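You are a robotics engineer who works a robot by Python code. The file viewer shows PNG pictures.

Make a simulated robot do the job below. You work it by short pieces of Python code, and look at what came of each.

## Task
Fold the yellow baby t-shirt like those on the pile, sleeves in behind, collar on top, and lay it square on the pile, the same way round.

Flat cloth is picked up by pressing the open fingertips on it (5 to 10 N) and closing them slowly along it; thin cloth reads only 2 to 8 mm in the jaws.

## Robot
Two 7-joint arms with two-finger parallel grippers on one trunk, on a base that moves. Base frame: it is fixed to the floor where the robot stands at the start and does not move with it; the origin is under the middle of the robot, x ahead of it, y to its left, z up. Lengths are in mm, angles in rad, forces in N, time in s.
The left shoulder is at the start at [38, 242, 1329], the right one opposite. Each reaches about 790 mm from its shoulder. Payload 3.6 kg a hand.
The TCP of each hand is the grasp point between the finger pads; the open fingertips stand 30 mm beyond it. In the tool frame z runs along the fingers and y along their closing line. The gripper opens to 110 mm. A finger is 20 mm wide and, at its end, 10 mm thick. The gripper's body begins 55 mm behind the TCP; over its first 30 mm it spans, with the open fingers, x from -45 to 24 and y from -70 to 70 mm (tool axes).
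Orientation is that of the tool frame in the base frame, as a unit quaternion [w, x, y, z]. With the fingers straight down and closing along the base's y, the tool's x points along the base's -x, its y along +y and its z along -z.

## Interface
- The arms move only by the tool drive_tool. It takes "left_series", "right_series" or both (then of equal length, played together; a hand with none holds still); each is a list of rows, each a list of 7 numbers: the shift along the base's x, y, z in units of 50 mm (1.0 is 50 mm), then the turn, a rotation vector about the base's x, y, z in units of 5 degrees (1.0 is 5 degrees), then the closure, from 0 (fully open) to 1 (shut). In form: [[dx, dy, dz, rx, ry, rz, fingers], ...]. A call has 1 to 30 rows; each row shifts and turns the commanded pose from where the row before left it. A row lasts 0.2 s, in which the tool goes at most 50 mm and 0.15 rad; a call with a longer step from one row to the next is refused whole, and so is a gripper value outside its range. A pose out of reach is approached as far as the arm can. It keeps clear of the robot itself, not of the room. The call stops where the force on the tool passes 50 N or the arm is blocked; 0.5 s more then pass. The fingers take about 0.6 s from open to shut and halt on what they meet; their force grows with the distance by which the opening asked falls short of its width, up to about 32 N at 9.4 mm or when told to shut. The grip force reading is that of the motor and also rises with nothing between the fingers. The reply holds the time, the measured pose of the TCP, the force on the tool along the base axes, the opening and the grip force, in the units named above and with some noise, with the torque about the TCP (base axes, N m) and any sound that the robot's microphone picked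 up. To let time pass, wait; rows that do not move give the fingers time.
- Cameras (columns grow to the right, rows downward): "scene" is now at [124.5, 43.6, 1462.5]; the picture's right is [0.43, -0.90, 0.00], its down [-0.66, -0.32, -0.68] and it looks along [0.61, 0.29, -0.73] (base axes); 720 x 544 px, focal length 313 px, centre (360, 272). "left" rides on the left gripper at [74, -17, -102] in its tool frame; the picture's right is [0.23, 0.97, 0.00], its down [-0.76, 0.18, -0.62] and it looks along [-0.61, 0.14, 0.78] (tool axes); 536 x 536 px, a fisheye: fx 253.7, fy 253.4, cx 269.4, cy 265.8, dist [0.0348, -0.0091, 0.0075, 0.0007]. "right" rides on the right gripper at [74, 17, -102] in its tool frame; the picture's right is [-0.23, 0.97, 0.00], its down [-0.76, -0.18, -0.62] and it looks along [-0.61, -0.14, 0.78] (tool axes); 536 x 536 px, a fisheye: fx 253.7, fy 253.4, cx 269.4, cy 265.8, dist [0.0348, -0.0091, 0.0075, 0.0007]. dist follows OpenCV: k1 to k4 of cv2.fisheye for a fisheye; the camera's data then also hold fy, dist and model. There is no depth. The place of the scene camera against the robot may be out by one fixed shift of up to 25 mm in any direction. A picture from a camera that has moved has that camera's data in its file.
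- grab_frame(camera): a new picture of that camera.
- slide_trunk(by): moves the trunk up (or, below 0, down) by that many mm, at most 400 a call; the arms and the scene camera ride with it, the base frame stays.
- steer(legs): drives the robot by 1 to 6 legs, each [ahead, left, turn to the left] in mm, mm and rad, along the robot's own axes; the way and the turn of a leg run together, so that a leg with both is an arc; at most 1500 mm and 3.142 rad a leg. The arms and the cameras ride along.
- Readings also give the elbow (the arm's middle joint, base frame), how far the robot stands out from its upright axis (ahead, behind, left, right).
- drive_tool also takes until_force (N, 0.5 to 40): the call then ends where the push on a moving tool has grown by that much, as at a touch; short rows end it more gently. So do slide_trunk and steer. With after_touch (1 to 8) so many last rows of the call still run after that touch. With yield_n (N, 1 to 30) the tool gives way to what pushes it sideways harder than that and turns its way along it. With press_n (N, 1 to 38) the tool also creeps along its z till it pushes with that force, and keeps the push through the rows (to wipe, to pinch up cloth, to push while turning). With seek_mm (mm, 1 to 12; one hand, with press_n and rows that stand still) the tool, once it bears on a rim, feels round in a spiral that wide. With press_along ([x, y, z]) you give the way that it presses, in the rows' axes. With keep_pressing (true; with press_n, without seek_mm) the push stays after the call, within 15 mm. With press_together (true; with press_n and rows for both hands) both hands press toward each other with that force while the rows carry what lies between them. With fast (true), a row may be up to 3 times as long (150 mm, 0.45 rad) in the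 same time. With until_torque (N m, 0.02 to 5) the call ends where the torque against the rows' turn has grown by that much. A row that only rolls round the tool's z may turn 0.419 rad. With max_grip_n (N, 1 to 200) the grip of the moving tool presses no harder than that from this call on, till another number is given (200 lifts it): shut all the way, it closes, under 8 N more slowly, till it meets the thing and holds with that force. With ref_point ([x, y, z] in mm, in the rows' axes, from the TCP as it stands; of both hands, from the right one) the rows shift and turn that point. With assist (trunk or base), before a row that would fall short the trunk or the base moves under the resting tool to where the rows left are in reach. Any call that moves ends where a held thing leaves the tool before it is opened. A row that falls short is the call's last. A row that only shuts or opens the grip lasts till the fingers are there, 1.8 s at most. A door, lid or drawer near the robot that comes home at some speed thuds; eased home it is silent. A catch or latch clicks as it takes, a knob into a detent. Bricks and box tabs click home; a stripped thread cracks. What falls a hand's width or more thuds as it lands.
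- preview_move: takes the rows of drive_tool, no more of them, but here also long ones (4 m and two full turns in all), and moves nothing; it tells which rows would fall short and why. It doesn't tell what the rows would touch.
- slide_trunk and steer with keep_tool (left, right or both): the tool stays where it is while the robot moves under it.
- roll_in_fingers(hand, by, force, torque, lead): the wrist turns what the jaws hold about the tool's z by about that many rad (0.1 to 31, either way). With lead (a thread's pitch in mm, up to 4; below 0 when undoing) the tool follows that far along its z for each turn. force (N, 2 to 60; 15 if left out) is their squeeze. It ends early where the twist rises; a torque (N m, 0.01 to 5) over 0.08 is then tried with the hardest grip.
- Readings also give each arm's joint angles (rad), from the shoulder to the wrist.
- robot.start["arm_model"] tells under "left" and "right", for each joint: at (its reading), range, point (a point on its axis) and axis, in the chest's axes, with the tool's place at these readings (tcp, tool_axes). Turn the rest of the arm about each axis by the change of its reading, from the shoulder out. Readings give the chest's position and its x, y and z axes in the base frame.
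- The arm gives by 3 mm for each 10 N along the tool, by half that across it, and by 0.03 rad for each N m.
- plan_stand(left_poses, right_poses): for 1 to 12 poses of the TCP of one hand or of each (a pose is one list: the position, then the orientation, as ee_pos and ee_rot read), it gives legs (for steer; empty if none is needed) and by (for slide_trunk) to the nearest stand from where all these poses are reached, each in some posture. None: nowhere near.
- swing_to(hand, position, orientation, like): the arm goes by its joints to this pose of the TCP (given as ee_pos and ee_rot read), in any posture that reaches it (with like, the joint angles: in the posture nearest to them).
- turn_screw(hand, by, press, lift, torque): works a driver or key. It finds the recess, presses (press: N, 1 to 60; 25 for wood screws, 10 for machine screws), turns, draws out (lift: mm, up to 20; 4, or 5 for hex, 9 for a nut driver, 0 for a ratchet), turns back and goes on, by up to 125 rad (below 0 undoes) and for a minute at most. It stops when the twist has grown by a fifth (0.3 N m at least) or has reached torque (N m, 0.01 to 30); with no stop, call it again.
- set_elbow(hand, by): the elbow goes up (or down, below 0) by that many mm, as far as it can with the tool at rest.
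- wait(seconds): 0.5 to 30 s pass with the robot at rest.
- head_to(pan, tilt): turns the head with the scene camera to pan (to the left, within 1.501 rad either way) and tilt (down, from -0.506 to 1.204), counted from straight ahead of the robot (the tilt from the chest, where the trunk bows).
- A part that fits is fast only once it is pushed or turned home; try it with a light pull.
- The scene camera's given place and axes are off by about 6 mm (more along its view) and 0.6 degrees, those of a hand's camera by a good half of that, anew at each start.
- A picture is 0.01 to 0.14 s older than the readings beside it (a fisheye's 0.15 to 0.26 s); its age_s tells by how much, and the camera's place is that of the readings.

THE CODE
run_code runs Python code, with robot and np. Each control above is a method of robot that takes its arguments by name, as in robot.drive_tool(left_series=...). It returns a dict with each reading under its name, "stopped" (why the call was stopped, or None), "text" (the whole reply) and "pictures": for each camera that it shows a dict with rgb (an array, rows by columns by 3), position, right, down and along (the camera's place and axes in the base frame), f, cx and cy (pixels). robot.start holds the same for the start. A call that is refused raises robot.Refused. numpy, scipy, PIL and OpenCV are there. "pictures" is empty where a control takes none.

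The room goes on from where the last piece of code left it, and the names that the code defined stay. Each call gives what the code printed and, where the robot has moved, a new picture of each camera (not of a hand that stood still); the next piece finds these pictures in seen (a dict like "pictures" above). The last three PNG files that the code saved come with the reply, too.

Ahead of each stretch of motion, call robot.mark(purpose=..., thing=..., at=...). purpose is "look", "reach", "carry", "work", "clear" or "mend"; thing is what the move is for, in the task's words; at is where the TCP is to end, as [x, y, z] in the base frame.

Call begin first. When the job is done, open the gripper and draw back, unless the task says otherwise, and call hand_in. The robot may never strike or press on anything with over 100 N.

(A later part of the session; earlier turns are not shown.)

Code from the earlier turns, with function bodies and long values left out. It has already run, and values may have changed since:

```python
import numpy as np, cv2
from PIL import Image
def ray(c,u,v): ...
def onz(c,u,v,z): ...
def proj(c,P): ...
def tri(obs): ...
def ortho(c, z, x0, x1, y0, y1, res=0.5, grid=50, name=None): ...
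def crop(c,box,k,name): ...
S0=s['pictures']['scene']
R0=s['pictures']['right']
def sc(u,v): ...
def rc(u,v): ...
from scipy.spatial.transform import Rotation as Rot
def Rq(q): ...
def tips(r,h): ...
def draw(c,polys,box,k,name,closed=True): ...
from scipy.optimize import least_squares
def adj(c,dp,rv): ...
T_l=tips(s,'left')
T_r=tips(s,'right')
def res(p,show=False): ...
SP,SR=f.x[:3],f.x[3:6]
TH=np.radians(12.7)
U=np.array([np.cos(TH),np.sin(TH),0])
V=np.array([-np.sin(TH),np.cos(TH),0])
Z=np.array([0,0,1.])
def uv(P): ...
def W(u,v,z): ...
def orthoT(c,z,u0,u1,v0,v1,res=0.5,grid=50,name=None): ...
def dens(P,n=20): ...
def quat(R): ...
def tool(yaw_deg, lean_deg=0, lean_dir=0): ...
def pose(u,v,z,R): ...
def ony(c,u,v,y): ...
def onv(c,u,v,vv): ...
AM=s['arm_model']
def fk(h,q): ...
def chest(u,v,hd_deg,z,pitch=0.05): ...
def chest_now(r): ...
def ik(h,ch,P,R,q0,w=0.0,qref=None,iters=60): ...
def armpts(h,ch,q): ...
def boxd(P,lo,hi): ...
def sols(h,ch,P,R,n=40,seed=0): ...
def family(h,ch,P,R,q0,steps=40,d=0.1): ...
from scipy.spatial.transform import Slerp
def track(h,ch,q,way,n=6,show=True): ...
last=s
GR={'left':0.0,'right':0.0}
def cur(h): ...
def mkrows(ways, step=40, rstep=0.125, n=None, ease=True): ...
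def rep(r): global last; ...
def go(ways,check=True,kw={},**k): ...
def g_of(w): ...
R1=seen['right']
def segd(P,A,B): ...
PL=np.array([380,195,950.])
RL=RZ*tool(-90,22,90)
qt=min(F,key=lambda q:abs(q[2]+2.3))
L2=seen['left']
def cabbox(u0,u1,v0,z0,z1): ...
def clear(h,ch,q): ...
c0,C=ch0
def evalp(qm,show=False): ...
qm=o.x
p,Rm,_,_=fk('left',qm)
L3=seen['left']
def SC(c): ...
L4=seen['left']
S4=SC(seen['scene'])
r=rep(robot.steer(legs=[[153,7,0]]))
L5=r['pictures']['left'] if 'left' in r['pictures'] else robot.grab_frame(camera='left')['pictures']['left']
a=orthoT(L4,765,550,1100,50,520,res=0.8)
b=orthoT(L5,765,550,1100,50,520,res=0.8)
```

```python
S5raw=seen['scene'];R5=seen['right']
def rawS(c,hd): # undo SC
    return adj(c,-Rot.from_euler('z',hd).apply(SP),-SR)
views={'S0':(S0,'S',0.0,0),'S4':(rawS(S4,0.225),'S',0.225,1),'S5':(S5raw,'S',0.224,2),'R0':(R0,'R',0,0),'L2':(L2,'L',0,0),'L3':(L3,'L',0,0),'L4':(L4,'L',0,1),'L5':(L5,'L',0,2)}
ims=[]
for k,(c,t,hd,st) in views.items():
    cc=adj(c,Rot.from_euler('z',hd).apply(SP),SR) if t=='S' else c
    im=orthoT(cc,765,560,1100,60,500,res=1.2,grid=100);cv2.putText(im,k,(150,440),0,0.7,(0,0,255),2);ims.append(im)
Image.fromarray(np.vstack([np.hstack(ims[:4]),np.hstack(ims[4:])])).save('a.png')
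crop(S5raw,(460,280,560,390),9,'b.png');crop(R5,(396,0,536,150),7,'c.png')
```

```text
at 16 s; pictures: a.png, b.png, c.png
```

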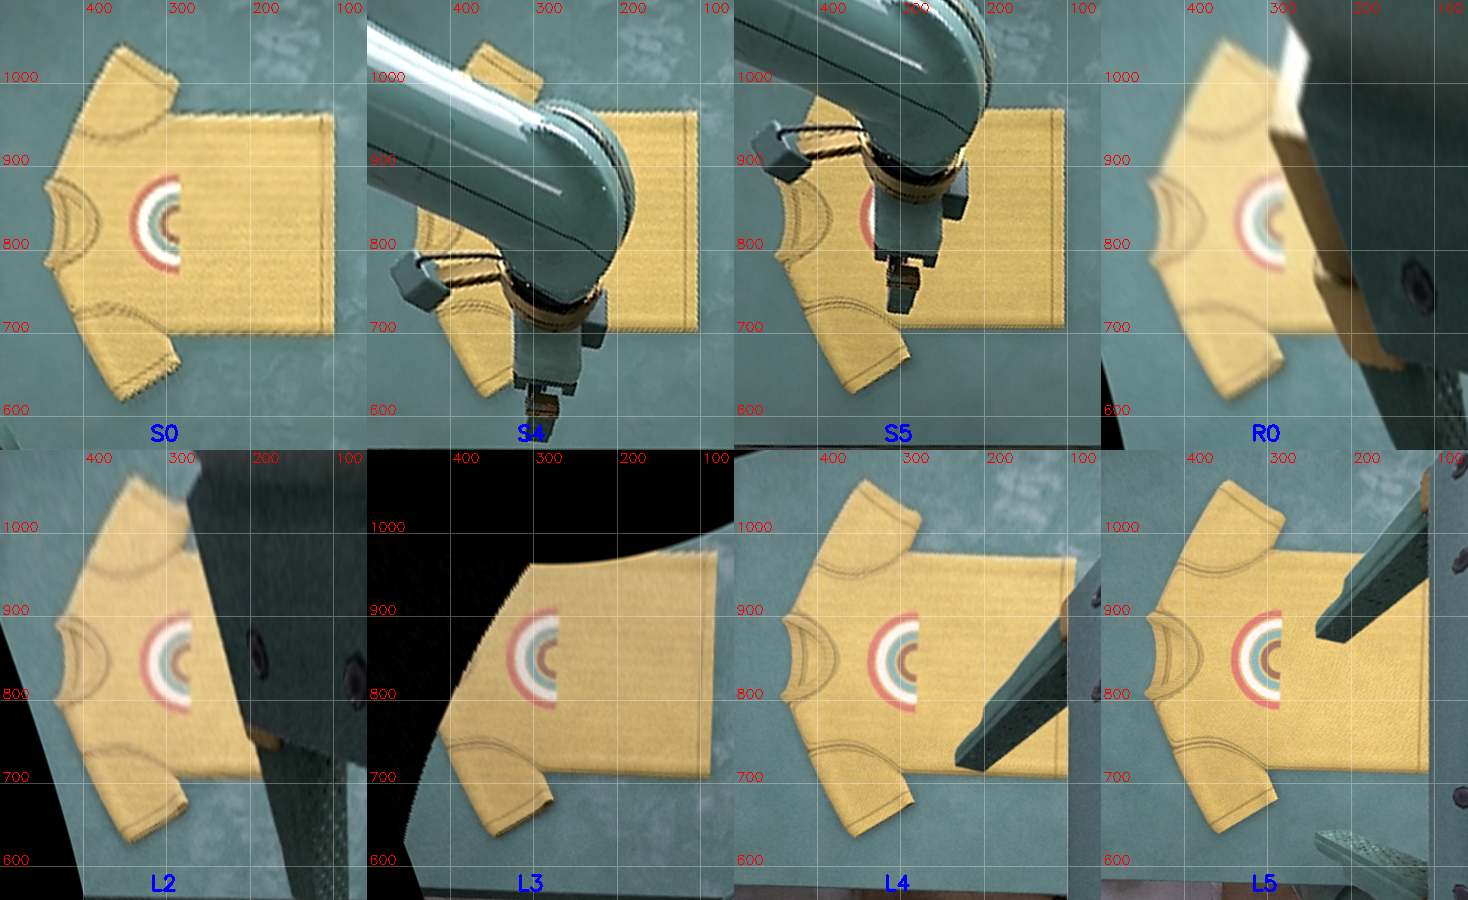

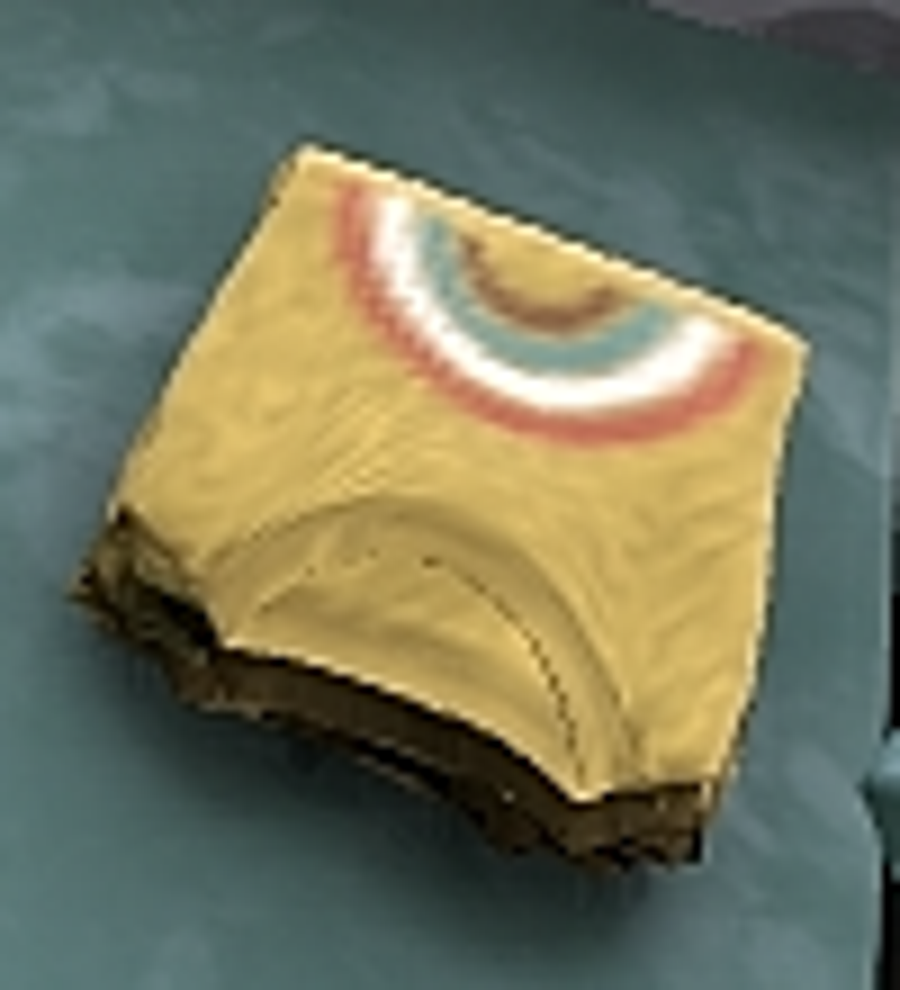

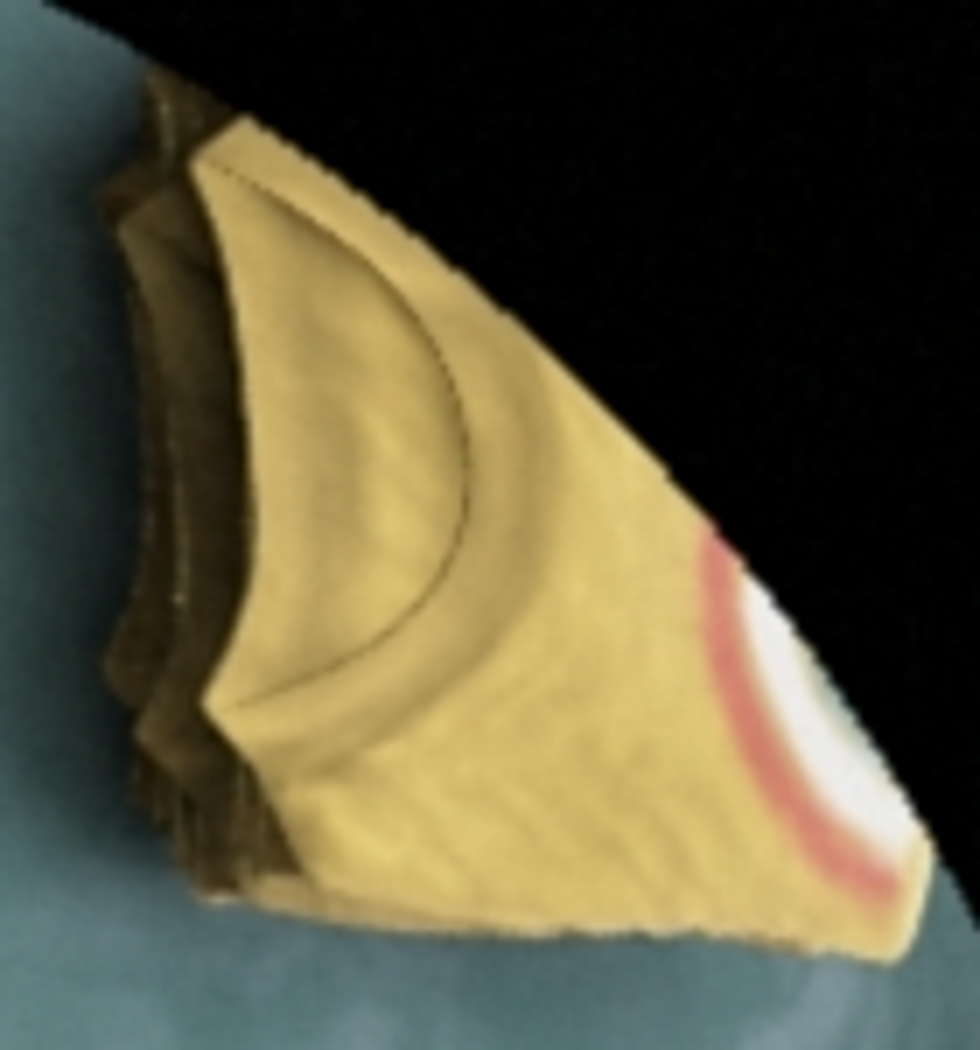

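```python
# landmark positions (col,row) read from the mosaic above, per view
lm={'S0':{'ns':(122,403),'nc':(181,363),'cn':(45,264),'cf':(45,181),'fs':(121,43),'fc':(181,83),'rn':(180,274),'rf':(180,174),'hn':(334,335),'hf':(334,115)},
'S4':{'ns':(485,398),'fs':(484,41),'fc':(544,81),'hn':(699,332),'hf':(699,112)},
'S5':{'ns':(851,394),'nc':(911,357),'cn':(775,257),'hn':(1064,328),'hf':(1064,108)},
'R0':{'ns':(1228,399),'nc':(1285,361),'cn':(1149,260),'cf':(1146,179),'fs':(1224,37)},
'L2':{'ns':(132,843),'nc':(189,805),'cn':(54,700),'cf':(55,619),'fs':(134,472),'rn':(191,714),'rf':(191,611)},
'L3':{'ns':(495,838),'nc':(554,800),'rn':(556,710),'rf':(558,607),'hn':(710,778),'hf':(717,550)},
'L4':{'ns':(855,838),'nc':(915,802),'cn':(780,696),'cf':(782,615),'fs':(864,479),'fc':(922,519),'rn':(917,712),'rf':(919,611),'hf':(1076,557)},
'L5':{'ns':(1218,833),'nc':(1279,799),'cn':(1144,693),'cf':(1145,615),'fs':(1228,479),'fc':(1286,518),'rn':(1280,710),'rf':(1282,609)}}
obs=[]
for i,(k,(c,t,hd,st)) in enumerate(views.items()):
    cc=adj(c,Rot.from_euler('z',hd).apply(SP),SR) if t=='S' else c
    for n,(x,y) in lm[k].items():
        obs.append((k,n,proj(cc,W(1100-(y-450*(i//4))*1.2,500-(x-367*(i%4))*1.2,765))))
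names=sorted({o[1] for o in obs})
ini={n:np.mean([uv(onz(views[k][0],*p,765))[:2] for k,m,p in obs if m==n and k[0]=='L'],0) for n in names}
def camadj(c,t,hd,p):
    o={'S':0,'L':6,'R':12}[t]
    B=np.array([c['right'],c['down'],c['along']]).T
    dp=Rot.from_euler('z',hd).apply(p[o:o+3]) if t=='S' else B@p[o:o+3]
    return adj(c,dp,p[o+3:o+6])
ftip=[('S0',T_l[1].mean(0),(-41/5,-13/5)),('S0',T_r[0].mean(0),(-30/5,-17/5)),('S0',T_r[1].mean(0),(-18/5,-18/5))]
def res2(p):
    zt=p[18];X=p[19:19+2*len(names)].reshape(-1,2);ex=p[19+2*len(names):].reshape(-1,3);out=[];cs={}
    for i,(k,(c,t,hd,st)) in enumerate(views.items()):
        c=camadj(c,t,hd,p);c=adj(c,ex[2*i],ex[2*i+1]);cs[k]=c
        out.extend(ex[2*i]/(1.5 if t=='S' else 2.5));out.extend(ex[2*i+1]/(0.002 if t=='S' else 0.005))
    for k,n,px in obs: out.extend((proj(cs[k],W(*X[names.index(n)],zt))-px)/0.6)
    for k,P,d in ftip: out.extend((proj(cs[k],P)-proj(S0,P)-d)/2.5)
    out.extend(p[:3]/14);out.extend(p[3:6]/0.007)
    for o in(6,12): out.extend(p[o:o+3]/2.5);out.extend(p[o+3:o+6]/0.005)
    return np.array(out)
p0=np.r_[SP,SR,np.zeros(12),765,np.array([ini[n] for n in names]).ravel(),np.zeros(6*len(views))]
f=least_squares(res2,p0,x_scale='jac');PP=f.x
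print(f.cost,PP[:18].round(3).tolist(),PP[18]);print(dict(zip(names,PP[19:19+2*len(names)].reshape(-1,2).round().tolist())))
print(PP[19+2*len(names):].reshape(-1,6)*[1,1,1,1000,1000,1000])
```

```text
35.92439608712121 [3.226, -10.099, -7.395, 0.0, 0.013, 0.013, 0.231, -0.88, -0.398, 0.001, 0.003, -0.016, 0.195, 0.019, -0.471, 0.002, -0.001, 0.002] 754.9775470930283
{'cf': [903.0, 455.0], 'cn': [805.0, 454.0], 'fc': [1026.0, 284.0], 'fs': [1074.0, 357.0], 'hf': [985.0, 94.0], 'hn': [713.0, 96.0], 'nc': [679.0, 286.0], 'ns': [633.0, 359.0], 'rf': [914.0, 286.0], 'rn': [789.0, 286.0]}
[[-0.46  1.27 -0.18 -0.18 -1.35  0.71]
 [ 0.46 -0.02 -0.24  0.24  0.75  0.23]
 [ 0.34 -1.23  0.33 -0.04  1.66  0.16]
 [-0.23  0.25  0.38  2.18 -1.13  1.98]
 [-0.65  3.18  2.14  3.8   6.57  1.67]
 [-0.61  1.27 -1.72  0.57 -4.07 -6.59]
 [-0.53  0.22 -1.61 -1.54 -0.25 -5.68]
 [-0.62 -1.24  0.15 -1.74  1.09 -5.63]]
at 16 s; pictures: none, as the robot has not moved
```

```python
def CAM(c,t,hd=None):
    c=camadj(c,t,last['robot x, y, heading'][2] if hd is None else hd,PP)
    if t=='L': c=adj(c,np.zeros(3),[0,0,-0.004])
    return c
S5=CAM(S5raw,'S');R5c=CAM(R5,'R');S0c=CAM(S0,'S',0)
def a_(x,y): return (S5,460+x/9-.5,280+y/9-.5)
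def b_(x,y): return (R5c,396+x/7-.5,y/7-.5)
def c_(x,y): return (S0c,400+x/12-.5,185+y/12-.5)
for n,o in dict(tipL=[a_(222,642),b_(192,160),c_(283,588)],tipR=[a_(585,800),b_(203,705),c_(618,643)],farR=[a_(808,345),b_(897,963),c_(780,280)],farL=[a_(303,143),c_(305,198)],shR=[a_(725,780),b_(303,878)]).items():
    P,e=tri(o);print(n,uv(P).round(),e)
a=orthoT(S5,808,860,1170,-200,60,res=0.4);b=orthoT(R5c,808,860,1170,-200,60,res=0.4)
Image.fromarray(np.hstack([a,b])).save('a.png')
```

```text
tipL [928. -33. 808.] [array([0.7, 0.9]), array([0.9, 1.5]), array([-1.1, -0.3])]
tipR [ 919. -118.  811.] [array([0.3, 0.9]), array([1.2, 3.3]), array([-1.5, -0.3])]
farR [1085. -162.  812.] [array([0.5, 0.2]), array([1.2, 2.9]), array([-1.5,  0.5])]
farL [1104.  -27.  810.] [array([ 1.2, -0. ]), array([-0.8,  0.2])]
shR [ 913. -135.  847.] [array([-0.1,  0.8]), array([ 1.6, -0.1])]
at 16 s; pictures: a.png
```

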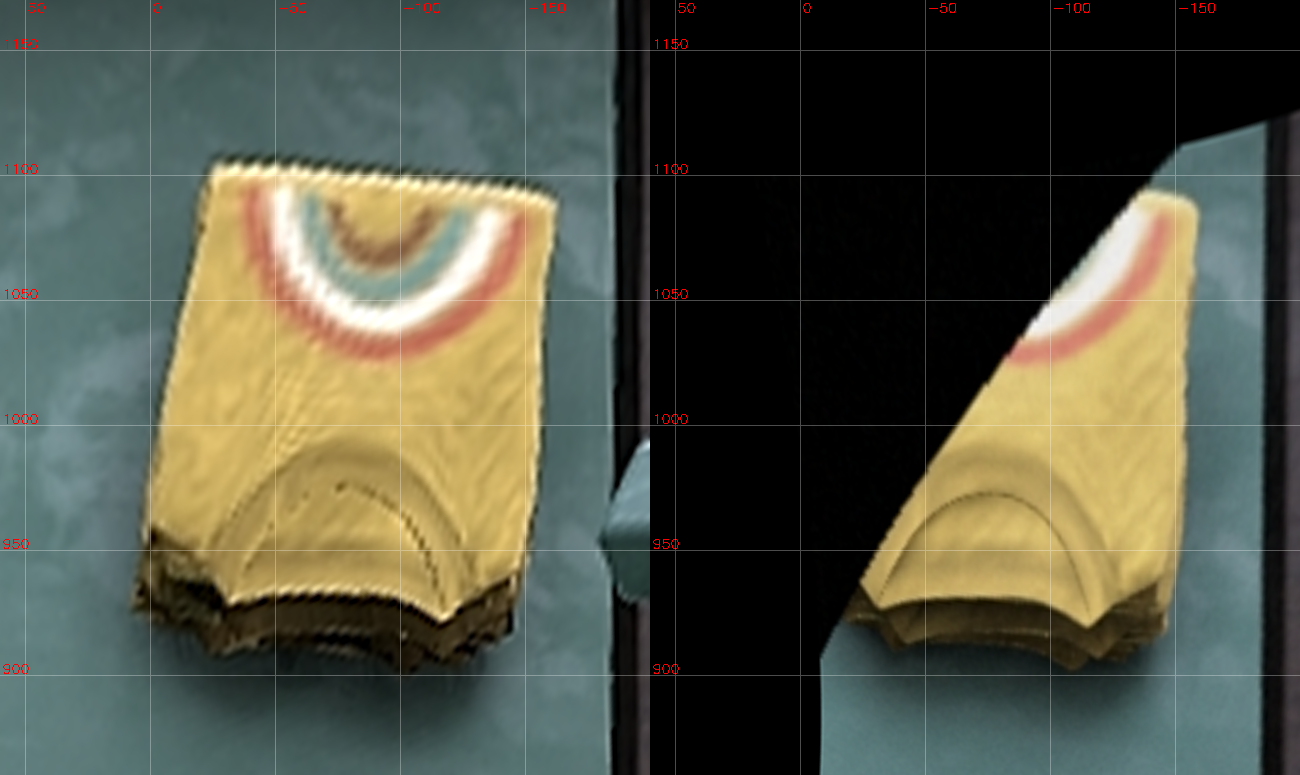

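```python
PILE=dict(c=(1012,-84),z=810,ang=-6)
ch=chest_now(last)
for lean in(5,12,20):
    print(lean)
    q=track('left',ch,np.array(last['left_joint angles']),[(W(775,398,830),tool(-90,lean,90)),(W(775,398,783),tool(-90,lean,90)),(W(775,360,850),tool(-90,lean,90)),(W(740,240,1000),tool(-90,lean,90)),(W(620,140,1075),tool(-90,15,180))])
    q=track('right',ch,np.array(last['right_joint angles']),[(W(775,110,830),tool(-90,lean,90)),(W(775,110,783),tool(-90,lean,90)),(W(775,70,850),tool(-90,lean,90)),(W(740,-50,1000),tool(-90,lean,90)),(W(620,-150,1075),tool(-90,15,180))])
```

```text
5
   left [775. 398. 830.] [ 1.32  0.77 -2.21  1.4   1.58 -0.9  -0.5 ] err 0.000 elb [ 622.  489. 1241.] clr [145.  46.]
   left [775. 398. 783.] [ 1.19  0.68 -2.19  1.21  1.6  -0.81 -0.59] err 0.000 elb [ 626.  465. 1205.] clr [124.  50.]
   left [775. 360. 850.] [ 1.38  0.73 -2.22  1.51  1.56 -0.97 -0.35] err 0.000 elb [ 634.  480. 1252.] clr [131.  55.]
   left [ 740.  240. 1000.] [ 1.74  0.64 -2.2   2.    1.76 -1.31  0.17] err 0.000 elb [ 662.  456. 1343.] clr [173.  53.]
   left [ 620.  140. 1075.] [ 1.86  0.45 -2.07  2.23  2.15 -1.3   0.41] err 0.000 elb [ 686.  401. 1383.] clr [237.  85.]
   right [775. 110. 830.] [ 0.86 -0.11 -1.42  0.9  -2.68  1.43 -0.93] err 0.000 elb [ 624. -132. 1120.] clr [361. 437.]
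   right [775. 110. 783.] [ 0.8  -0.25 -1.37  0.56 -2.64  1.24 -1.03] err 0.000 elb [ 605.  -92. 1116.] clr [361. 437.]
   right [775.  70. 850.] [ 0.88  0.06 -1.43  1.15 -2.69  1.52 -0.91] err 0.000 elb [ 633. -186. 1120.] clr [367. 443.]
   right [ 740.  -50. 1000.] [ 1.08  0.57 -1.38  1.93 -2.61  1.86 -0.85] err 0.000 elb [ 641. -338. 1189.] clr [406. 497.]
   right [ 620. -150. 1075.] [ 1.14  0.93 -1.32  2.36 -2.34  2.12 -0.88] err 0.000 elb [ 589. -428. 1238.] clr [490. 611.]
12
   left [775. 398. 830.] [ 1.34  0.71 -2.26  1.41  1.51 -1.   -0.32] err 0.000 elb [ 635.  474. 1241.] clr [153.  61.]
   left [775. 398. 783.] [ 1.21  0.62 -2.24  1.22  1.51 -0.9  -0.4 ] err 0.000 elb [ 636.  451. 1205.] clr [131.  64.]
   left [775. 360. 850.] [ 1.4   0.66 -2.26  1.51  1.53 -1.08 -0.19] err 0.000 elb [ 647.  463. 1252.] clr [138.  72.]
   left [ 740.  240. 1000.] [ 1.76  0.55 -2.23  1.97  1.81 -1.41  0.27] err 0.000 elb [ 676.  431. 1348.] clr [182.  71.]
   left [ 620.  140. 1075.] [ 1.84  0.46 -2.05  2.23  2.15 -1.32  0.42] err 0.000 elb [ 686.  403. 1379.] clr [239. 106.]
   right [775. 110. 830.] [ 0.82 -0.04 -1.36  0.99 -2.63  1.34 -0.95] err 0.000 elb [ 620. -155. 1109.] clr [374. 453.]
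   right [775. 110. 783.] [ 0.77 -0.15 -1.32  0.69 -2.59  1.17 -1.04] err 0.000 elb [ 604. -121. 1104.] clr [374. 453.]
   right [775.  70. 850.] [ 0.83  0.12 -1.36  1.21 -2.63  1.41 -0.93] err 0.000 elb [ 625. -205. 1111.] clr [380. 460.]
   right [ 740.  -50. 1000.] [ 1.    0.62 -1.3   1.96 -2.54  1.74 -0.86] err 0.000 elb [ 623. -354. 1178.] clr [420. 513.]
   right [ 620. -150. 1075.] [ 1.15  0.93 -1.32  2.36 -2.34  2.12 -0.88] err 0.000 elb [ 590. -428. 1239.] clr [503. 625.]
20
   left [775. 398. 830.] [ 1.36  0.62 -2.32  1.4   1.49 -1.12 -0.16] err 0.000 elb [ 649.  454. 1239.] clr [162.  81.]
   left [775. 398. 783.] [ 1.22  0.54 -2.3   1.2   1.47 -1.02 -0.23] err 0.000 elb [ 647.  431. 1202.] clr [134.  85.]
   left [775. 360. 850.] [ 1.41  0.58 -2.31  1.49  1.53 -1.2  -0.05] err 0.000 elb [ 661.  441. 1251.] clr [141.  94.]
   left [ 740.  240. 1000.] [ 1.77  0.44 -2.27  1.93  1.88 -1.52  0.37] err 0.000 elb [ 690.  401. 1353.] clr [187.  95.]
   left [ 620.  140. 1075.] [ 1.82  0.46 -2.03  2.23  2.15 -1.34  0.43] err 0.000 elb [ 685.  405. 1374.] clr [241. 128.]
   right [775. 110. 830.] [ 0.77  0.03 -1.29  1.05 -2.55  1.23 -0.99] err 0.000 elb [ 611. -176. 1098.] clr [388. 471.]
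   right [775. 110. 783.] [ 0.72 -0.08 -1.26  0.78 -2.49  1.08 -1.11] err 0.000 elb [ 599. -144. 1092.] clr [388. 471.]
   right [775.  70. 850.] [ 0.78  0.18 -1.29  1.25 -2.55  1.29 -0.97] err 0.000 elb [ 613. -223. 1101.] clr [395. 478.]
   right [ 740.  -50. 1000.] [ 0.91  0.68 -1.21  1.97 -2.45  1.6  -0.89] err 0.000 elb [ 603. -370. 1166.] clr [435. 531.]
   right [ 620. -150. 1075.] [ 1.15  0.93 -1.32  2.36 -2.34  2.12 -0.88] err 0.000 elb [ 590. -428. 1239.] clr [517. 640.]
at 16 s; pictures: none, as the robot has not moved
```

```python
L4c=CAM(L4,'L');L5c=CAM(L5,'L')
print([uv(onz(L4c,*p,752)).round() for p in[(304,9),(400,53),(480,101)]],[uv(onz(L5c,*p,752)).round() for p in[(290,8),(380,42),(480,105)]],uv(onz(S5,302,259,752)).round())
RLg=tool(-90,22,90);RRg=tool(-90,8,90)
wl=[(W(765,335,858),RLg,g_of(56)),(W(775,396,806),RLg,g_of(50))]
wr=[(W(765,0,880),RRg,g_of(52)),(W(775,110,806),RRg,g_of(50))]
track('left',ch,np.array(last['left_joint angles']),[w[:2] for w in wl]);track('right',ch,np.array(last['right_joint angles']),[w[:2] for w in wr])
```

```text
[array([578., 542., 752.]), array([728., 530., 752.]), array([900., 535., 752.])] [array([713., 544., 752.]), array([848., 541., 752.]), array([1055.,  536.,  752.])] [1058.  543.  752.]
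   left [765. 335. 858.] [ 1.43  0.52 -2.34  1.54  1.55 -1.28  0.08] err 0.000 elb [ 670.  425. 1255.] clr [180. 110.]
   left [775. 396. 806.] [ 1.29  0.56 -2.33  1.3   1.48 -1.1  -0.15] err 0.000 elb [ 652.  436. 1220.] clr [149.  99.]
   right [765.  -0. 880.] [ 0.88  0.35 -1.4   1.5  -2.65  1.55 -0.89] err 0.000 elb [ 627. -274. 1128.] clr [453. 554.]
   right [775. 110. 806.] [ 0.81 -0.13 -1.38  0.8  -2.64  1.31 -0.97] err 0.000 elb [ 615. -127. 1111.] clr [367. 444.]
at 16 s; pictures: none, as the robot has not moved
```

```python
robot.mark(purpose='reach',thing='yellow baby t-shirt, near fold line',at=list(W(775,396,784)))
r=go({'left':wl,'right':wr},step=36)
def both(z,u0,u1,v0,v1,res=0.6,name='a.png',hands=('left','right'),scene=False):
    ims=[]
    P=last['pictures']
    if scene: ims.append(orthoT(CAM(P['scene'],'S'),z,u0,u1,v0,v1,res))
    for h in hands: ims.append(orthoT(CAM(P[h],h[0].upper()),z,u0,u1,v0,v1,res))
    Image.fromarray(np.hstack(ims)).save(name)
print(last['pictures'].keys())
```

```text
t 19.4 stopped None
  left [774.4 395.9 806.8] F [0.1, -0.1, 0.0] open 50.0 grip 0.1 q [ 1.21  0.62 -2.15  1.31  1.42 -1.21 -0.17] elb [ 636.  450. 1206.]
  right [774.4 109.6 806.1] F [-0.1, 0.1, 0.0] open 51.0 grip 0.0 q [ 0.89 -0.12 -1.55  0.81 -2.47  1.23 -0.89] elb [ 627. -130. 1123.]
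  chest [ 379.   46. 1329.] clr [131.  85.]
dict_keys([])
at 19 s; pictures: scene, right, left
```

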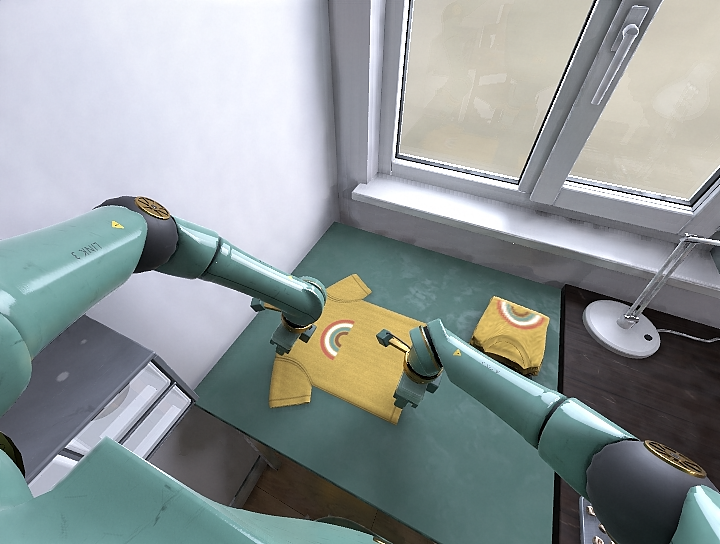

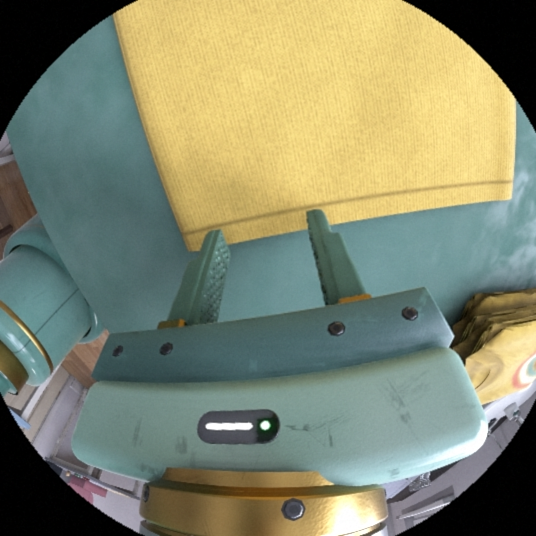

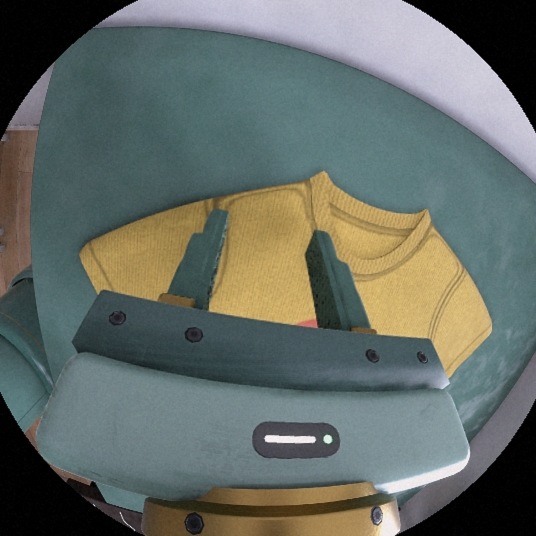

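```python
def pic(k): return CAM(robot.grab_frame(camera=k)['pictures'][k],k[0].upper())
def top(c,z,u0,u1,v0,v1,res=0.6,marks=(),grid=50):
    im=orthoT(c,z,u0,u1,v0,v1,res,grid)
    for P in marks:
        Q=uv(np.array(P));pts=np.c_[(v1-Q[:,1])/res,(u1-Q[:,0])/res]
        cv2.polylines(im,[pts.astype(np.int32)],True,(255,0,0),1)
    return im
def alltips(): return list(tips(last,'left'))+list(tips(last,'right'))
def save(ims,name='a.png'):
    h=max(i.shape[0] for i in ims);Image.fromarray(np.hstack([np.pad(i,((0,h-i.shape[0]),(0,4),(0,0))) for i in ims])).save(name)
cl=CAM(seen['left'],'L');cr=CAM(seen['right'],'R')
save([top(cl,755,620,1000,300,520,0.4,alltips()),top(cr,755,620,1000,30,250,0.4,alltips())])
draw(cl,list(tips(last,'left')),(150,160,400,340),4,'b.png');draw(cr,list(tips(last,'right')),(150,160,400,340),4,'c.png')
```

```text
at 19 s; pictures: a.png, b.png, c.png
```

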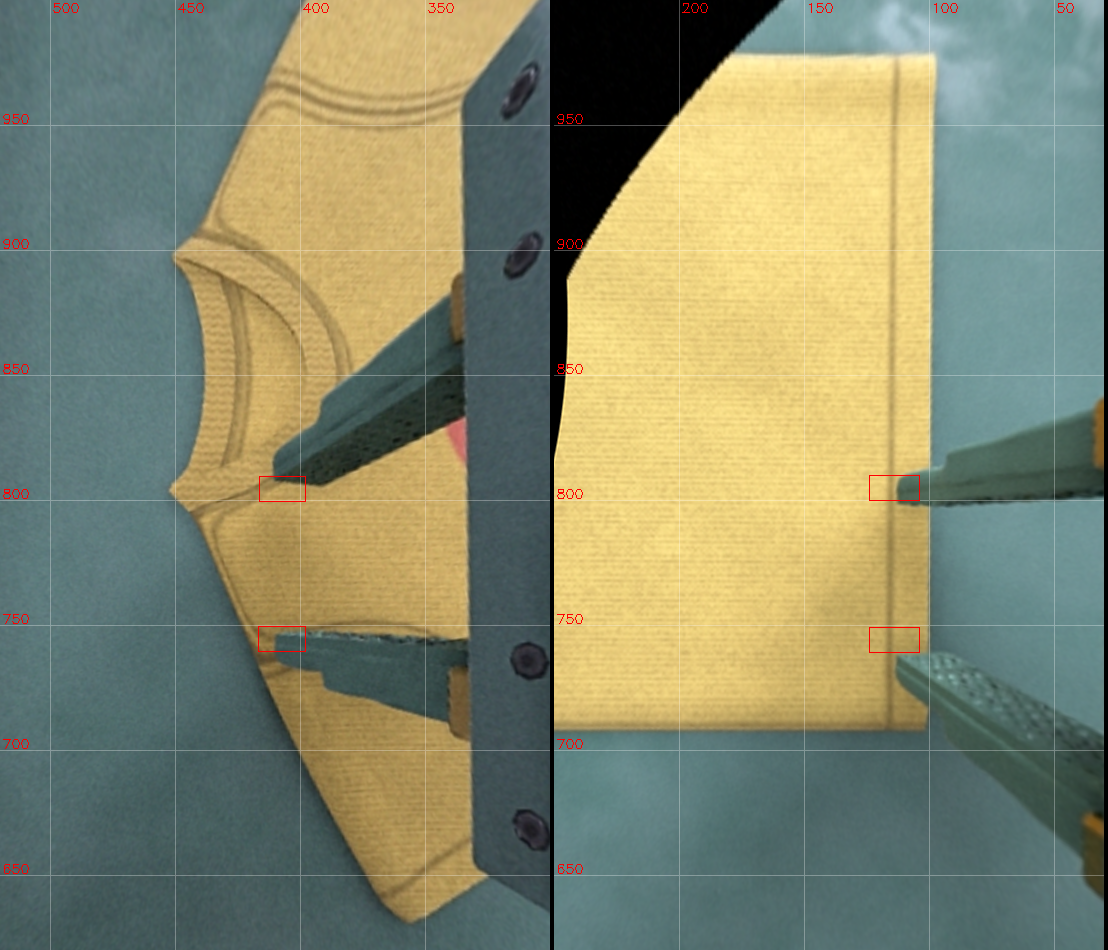

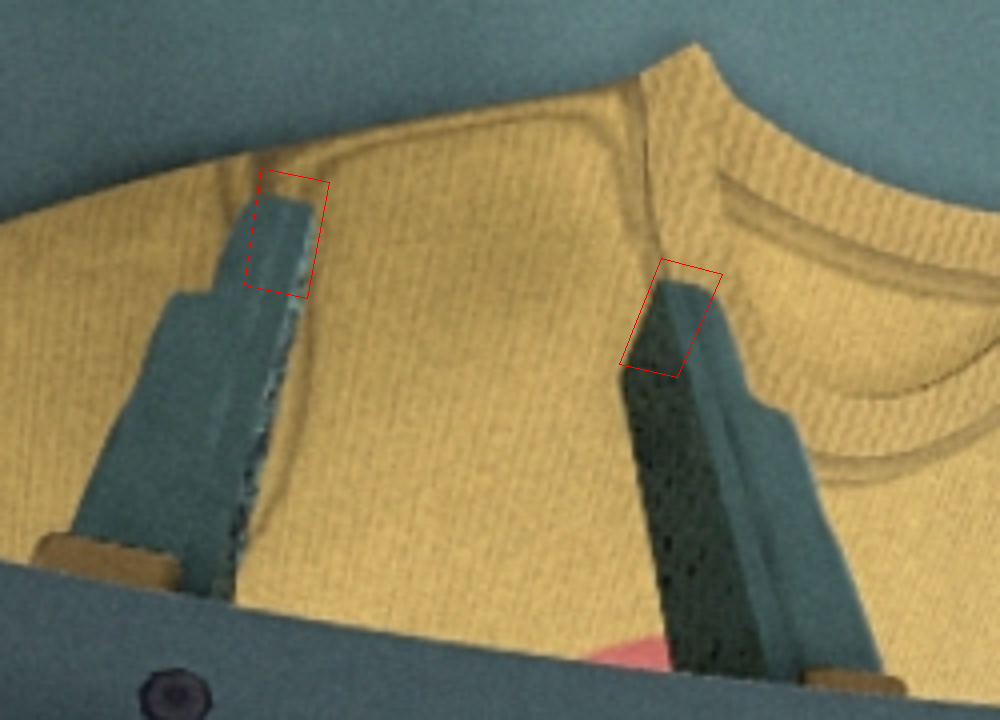

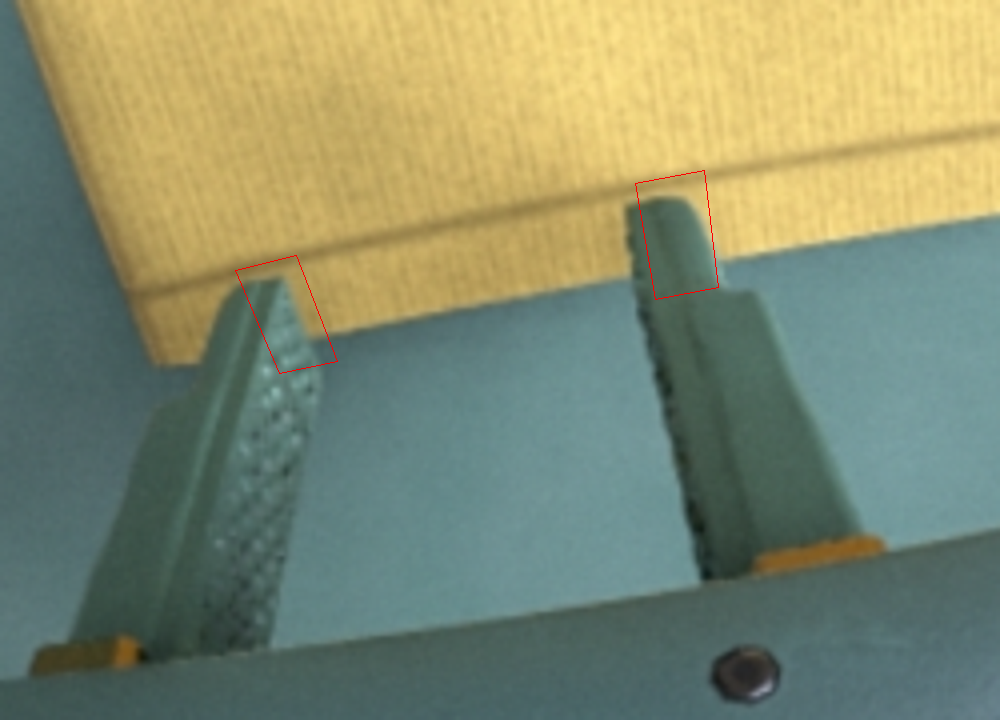

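```python
r=go({'left':[(W(774,396,790),RLg,g_of(50))],'right':[(W(769,112,790),RRg,g_of(50))]},n=2)
def still(n,hands=('left','right'),g=None):
    return {h+'_series':[[0,0,0,0,0,0,GR[h] if g is None else g[i]] for i in range(n)] for h in hands}
r=rep(robot.drive_tool(**still(5),press_n=7,press_along=[0,0,-1]));print(r['text'])
```

```text
t 20.9 stopped None
  left [774.1 395.9 789.2] F [0.1, -0.2, 0.1] open 50.0 grip 0.1 q [ 1.16  0.58 -2.14  1.23  1.41 -1.18 -0.18] elb [ 636.  440. 1192.]
  right [769.3 112.3 790. ] F [0.1, 0.1, 0.2] open 50.0 grip 0.0 q [ 0.86 -0.15 -1.55  0.72 -2.46  1.19 -0.91] elb [ 618. -118. 1118.]
  chest [ 379.   46. 1329.] clr [121.  95.]
t 22.1 stopped None
  left [774.4 395.6 787.1] F [-1.7, -0.4, 7.6] open 50.0 grip 0.1 q [ 1.15  0.58 -2.14  1.22  1.4  -1.18 -0.18] elb [ 636.  438. 1190.]
  right [769.2 112.3 788.1] F [1.1, 0.5, 6.8] open 50.0 grip 0.1 q [ 0.85 -0.16 -1.55  0.71 -2.46  1.17 -0.91] elb [ 617. -115. 1118.]
  chest [ 378.   46. 1329.] clr [119.  98.]
time_s: 22.1
left_ee_pos: [668.5, 556.2, 787.1]
left_ee_rot: [-0.151, 0.61, 0.768, 0.123]
left_contact_force: [-1.7, -0.4, 7.6]
left_mean force: [-0.65, 0.13, 5.0]
left_wrist_torque: [0.08, -0.03, 0.0]
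left_opening: 50.0
left_grip_force: 0.1
left_joint angles: [1.154, 0.576, -2.142, 1.216, 1.401, -1.176, -0.185]
left_elbow: [523.9, 566.9, 1189.9]
right_ee_pos: [725.7, 278.7, 788.1]
right_ee_rot: [-0.053, 0.623, 0.779, 0.046]
right_contact_force: [1.1, 0.5, 6.8]
right_mean force: [0.58, -0.06, 5.48]
right_wrist_torque: [-0.03, -0.04, -0.01]
right_opening: 50.0
right_grip_force: 0.1
right_joint angles: [0.853, -0.162, -1.55, 0.71, -2.459, 1.173, -0.911]
right_elbow: [627.2, 23.0, 1118.0]
left joints allow a turn about the tool's z of: [2.793, -3.142]
right joints allow a turn about the tool's z of: [4.014, -2.094]
trunk travel left (down, up): [-443.0, 320.0]
robot x, y, heading: [342.2, 122.7, 0.224]
stands out: [470.0, 300.0, 470.0, 300.0]
chest position: [358.3, 127.9, 1328.6]
chest axes: [[0.9739, 0.2215, -0.0502], [-0.2218, 0.9751, 0.0003], [0.049, 0.0109, 0.9987]]
head pan, tilt: [0.445, 0.82]
stops so far: 1
at 22 s; pictures: scene, right, left
```

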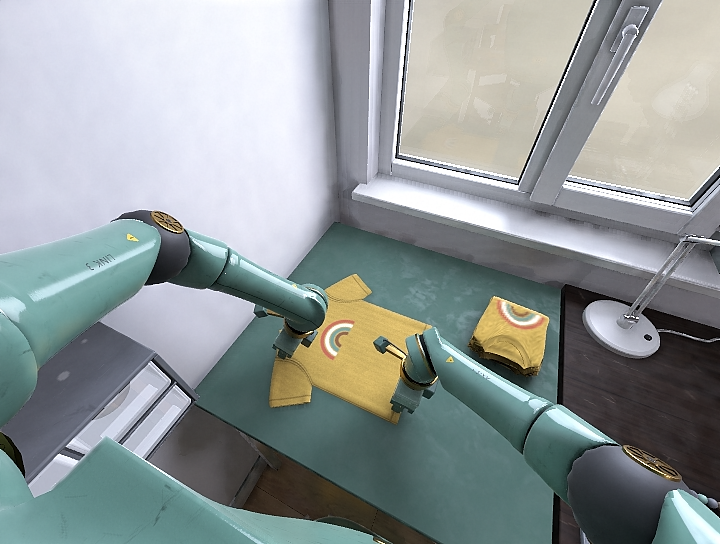

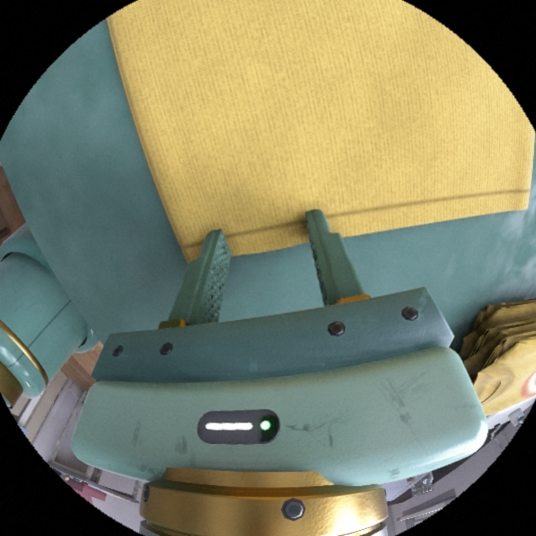

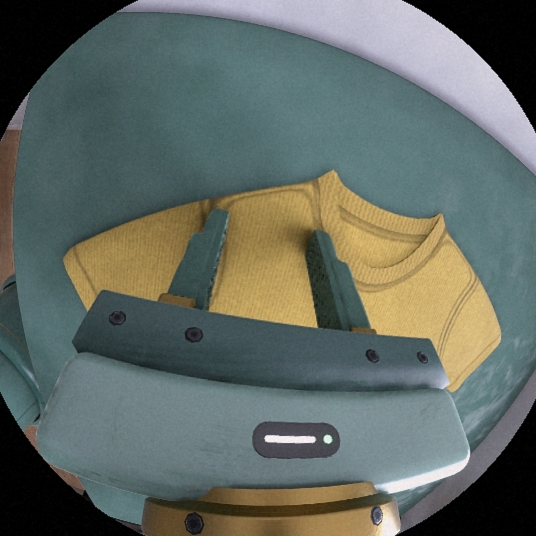

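```python
def pinch(hands=('left','right'),n=8,f=7):
    rows={h+'_series':[[0,0,0,0,0,0,g] for g in list(np.linspace(GR[h],1,n+1)[1:])+[1]] for h in hands}
    r=robot.drive_tool(**rows,press_n=f,press_along=[0,0,-1])
    for h in hands: GR[h]=1.0
    return rep(r)
robot.mark(purpose='work',thing='yellow baby t-shirt, pinch up the near fold line',at=list(cur('left')[0]))
r=pinch()
```

```text
t 35.1 stopped None
  left [774.3 395.7 787.1] F [-0.2, -1.0, 9.0] open 4.1 grip 32.3 q [ 1.15  0.58 -2.13  1.22  1.4  -1.18 -0.2 ] elb [ 635.  438. 1189.]
  right [768.9 112.9 788.1] F [-0.3, 0.0, 8.0] open 3.7 grip 32.0 q [ 0.85 -0.17 -1.55  0.7  -2.46  1.17 -0.91] elb [ 617. -114. 1118.]
  chest [ 377.   46. 1329.] clr [117.  97.]
at 35 s; pictures: scene, right, left
```

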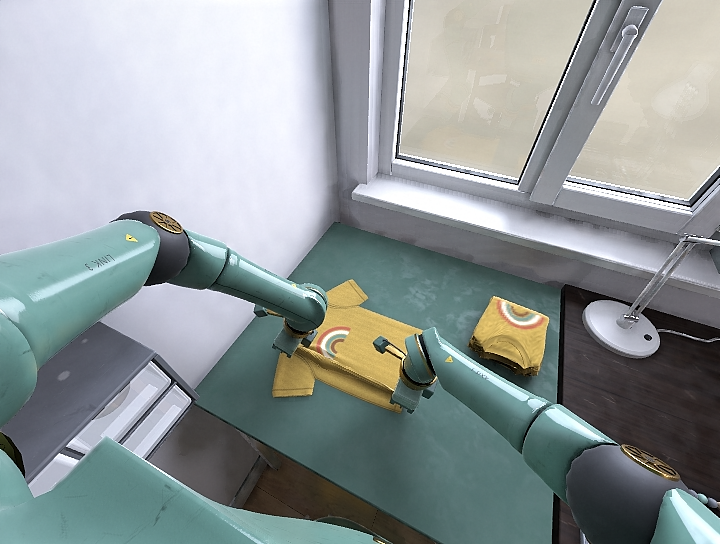

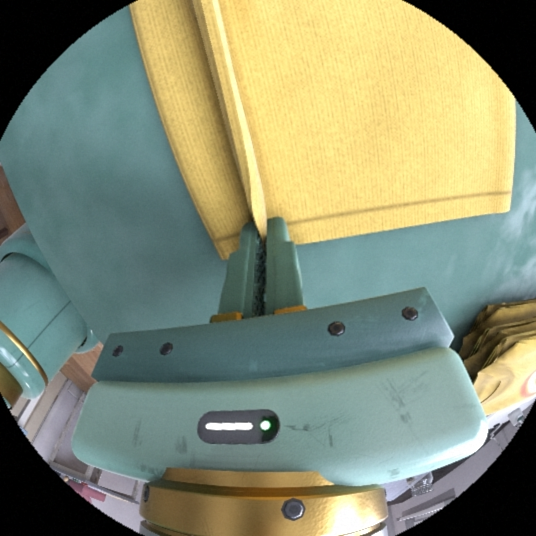

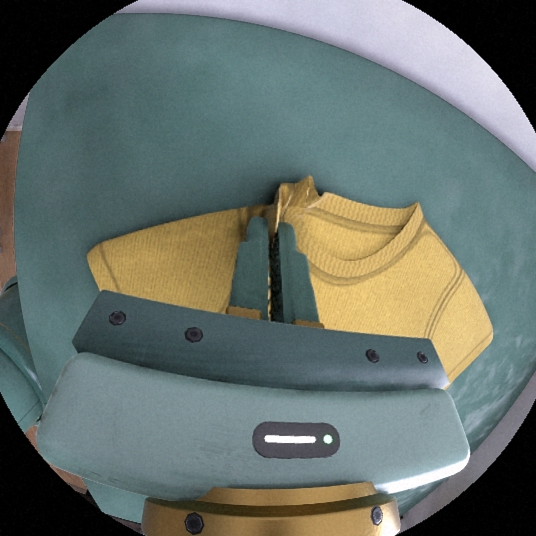

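```python
def soft(h,ch,P,R,q,m=0.42):
    rg=np.array(AM[h]['range'])
    for i in range(4):
        g=np.maximum(0,rg[:,0]+m-q)-np.maximum(0,q-(rg[:,1]-m));g[3]=0
        if np.abs(g).max()<0.01:break
        p,Rm,pts,axs=fk(h,q);J=np.r_[np.cross(axs,p-pts).T/300,axs.T];n=np.linalg.svd(J)[2][-1]
        q,e=ik(h,ch,P,R,q+np.clip(n@g*0.8,-0.05,0.05)*n)
    return q
def track(h,ch,q,way,n=6,show=True):
    c0,C=ch;q=np.array(q,float);p,Rm,_,_=fk(h,q);P0=C@p+c0;R0_=Rot.from_matrix(C@Rm)
    for w in way:
        P,R=w[:2]
        sl=Slerp([0,1],Rot.concatenate([R0_,R]));worst=0;cl=[1e9,1e9]
        for t in np.linspace(0,1,n+1)[1:]:
            q,e=ik(h,ch,P0+(P-P0)*t,sl(t),q);worst=max(worst,e);q=soft(h,ch,P0+(P-P0)*t,sl(t),q);cl=np.minimum(cl,clear(h,ch,q))
        if show: print('  ',h,uv(P).round(),q,'err %.3f'%worst,'elb',armpts(h,ch,q)[3].round(),'clr',np.round(cl) if h=='left' else '')
        P0,R0_=P,R
    return q
def tilt(deg): return Rot.from_rotvec(V*np.radians(deg))   # +: fingers point toward the robot
print(tilt(20).apply([0,0,-1])@U)
D=20.
def held(h):
    P,R=cur(h);return P+R.apply([0,0,D])
GL,GRt=held('left'),held('right');print(uv(GL),uv(GRt))
OFF=W(0,uv(GRt)[1]-uv(GL)[1],0)
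def pair(u,v,z,t,du=0,g=1):
    out={}
    for h,R,o in(('left',RLg,0*U),('right',RRg,OFF+du*U)):
        Rn=tilt(t)*R;out[h]=(W(u,v,z)+o-Rn.apply([0,0,D]),Rn,g)
    return out
def path(L): return {h:[x[h] for x in L] for h in L[0]}
up=path([pair(770,375,805,0),pair(745,300,890,3),pair(690,220,990,8),pair(625,185,1055,12)])
dn=path([pair(660,185,1000,15),pair(760,185,880,22),pair(850,185,775,28)])
ch=chest_now(last);ch2=(ch[0]-110*Z,ch[1])
for h in('left','right'):
    q=track(h,ch,last[h+'_joint angles'],up[h]);q,_=ik(h,ch2,*up[h][-1][:2],q);track(h,ch2,q,[up[h][-1]]+dn[h])
```

```text
-0.3420201433256686
[774.36 403.28 768.58] [769.07 115.68 768.29]
   left [770. 368. 824.] [ 1.24  0.6  -2.14  1.39  1.44 -1.3  -0.07] err 0.000 elb [ 642.  444. 1213.] clr [121.  91.]
   left [746. 293. 909.] [ 1.43  0.56 -2.14  1.71  1.68 -1.58  0.2 ] err 0.000 elb [ 666.  433. 1261.] clr [147.  90.]
   left [ 693.  213. 1008.] [ 1.66  0.42 -2.12  1.97  2.07 -1.75  0.48] err 0.000 elb [ 692.  391. 1326.] clr [190. 106.]
   left [ 629.  178. 1073.] [ 1.82  0.32 -2.06  2.16  2.31 -1.75  0.65] err 0.000 elb [ 697.  363. 1375.] clr [232. 147.]
   left [ 629.  178. 1073.] [ 2.19  0.34 -2.02  2.2   2.68 -1.77  0.52] err 0.000 elb [ 658.  367. 1371.] clr [145. 162.]
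   left [ 665.  178. 1018.] [ 2.01  0.32 -2.09  2.04  2.55 -1.77  0.43] err 0.000 elb [ 683.  362. 1322.] clr [145. 169.]
   left [767. 178. 897.] [ 1.62  0.2  -2.11  1.39  2.45 -1.89  0.07] err 0.000 elb [ 707.  325. 1203.] clr [128. 176.]
   left [859. 178. 791.] [ 1.16 -0.24 -0.82  0.07  1.08 -2.05 -0.6 ] err 0.186 elb [ 672.  192. 1103.] clr [120. 222.]
   right [770.  85. 825.] [ 0.94  0.02 -1.61  1.04 -2.45  1.27 -0.8 ] err 0.000 elb [ 640. -172. 1131.] clr 
   right [746.  10. 910.] [ 1.08  0.36 -1.61  1.59 -2.42  1.47 -0.72] err 0.000 elb [ 656. -278. 1172.] clr 
   right [ 693.  -70. 1010.] [ 1.22  0.69 -1.56  2.05 -2.29  1.66 -0.71] err 0.000 elb [ 636. -372. 1228.] clr 
   right [ 629. -105. 1074.] [ 1.3   0.87 -1.49  2.35 -2.17  1.78 -0.65] err 0.000 elb [ 610. -415. 1259.] clr 
   right [ 629. -105. 1074.] [ 1.52  0.85 -1.3   2.37 -1.91  1.98 -0.67] err 0.000 elb [ 623. -412. 1204.] clr 
   right [ 665. -105. 1019.] [ 1.43  0.83 -1.42  2.21 -2.    1.91 -0.79] err 0.000 elb [ 626. -407. 1179.] clr 
   right [ 767. -105.  898.] [ 1.3   0.61 -1.57  1.56 -2.    1.81 -1.18] err 0.000 elb [ 657. -350. 1133.] clr 
   right [ 859. -105.  792.] [ 1.22 -0.09 -2.54  0.09 -1.04  1.88 -2.04] err 0.042 elb [ 673. -152. 1075.] clr
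at 35 s; pictures: none, as the robot has not moved
```

```python
robot.mark(purpose='work',thing='yellow baby t-shirt, lift it to turn it over',at=list(up['left'][-1][0]))
r=go(up,step=30)
```

```text
t 39.0 stopped None
  left [ 629.   178.  1070.2] F [0.4, -0.1, -0.6] open 3.7 grip 33.0 q [ 1.83  0.31 -2.08  2.16  2.3  -1.73  0.65] elb [ 698.  360. 1377.]
  right [ 629.4 -105.6 1071.8] F [-0.1, 0.3, 0.2] open 3.7 grip 31.9 q [ 1.25  0.87 -1.46  2.35 -2.2   1.81 -0.67] elb [ 609. -415. 1252.]
  chest [ 378.   46. 1330.] clr [242. 175.]
at 39 s; pictures: scene, right, left
```

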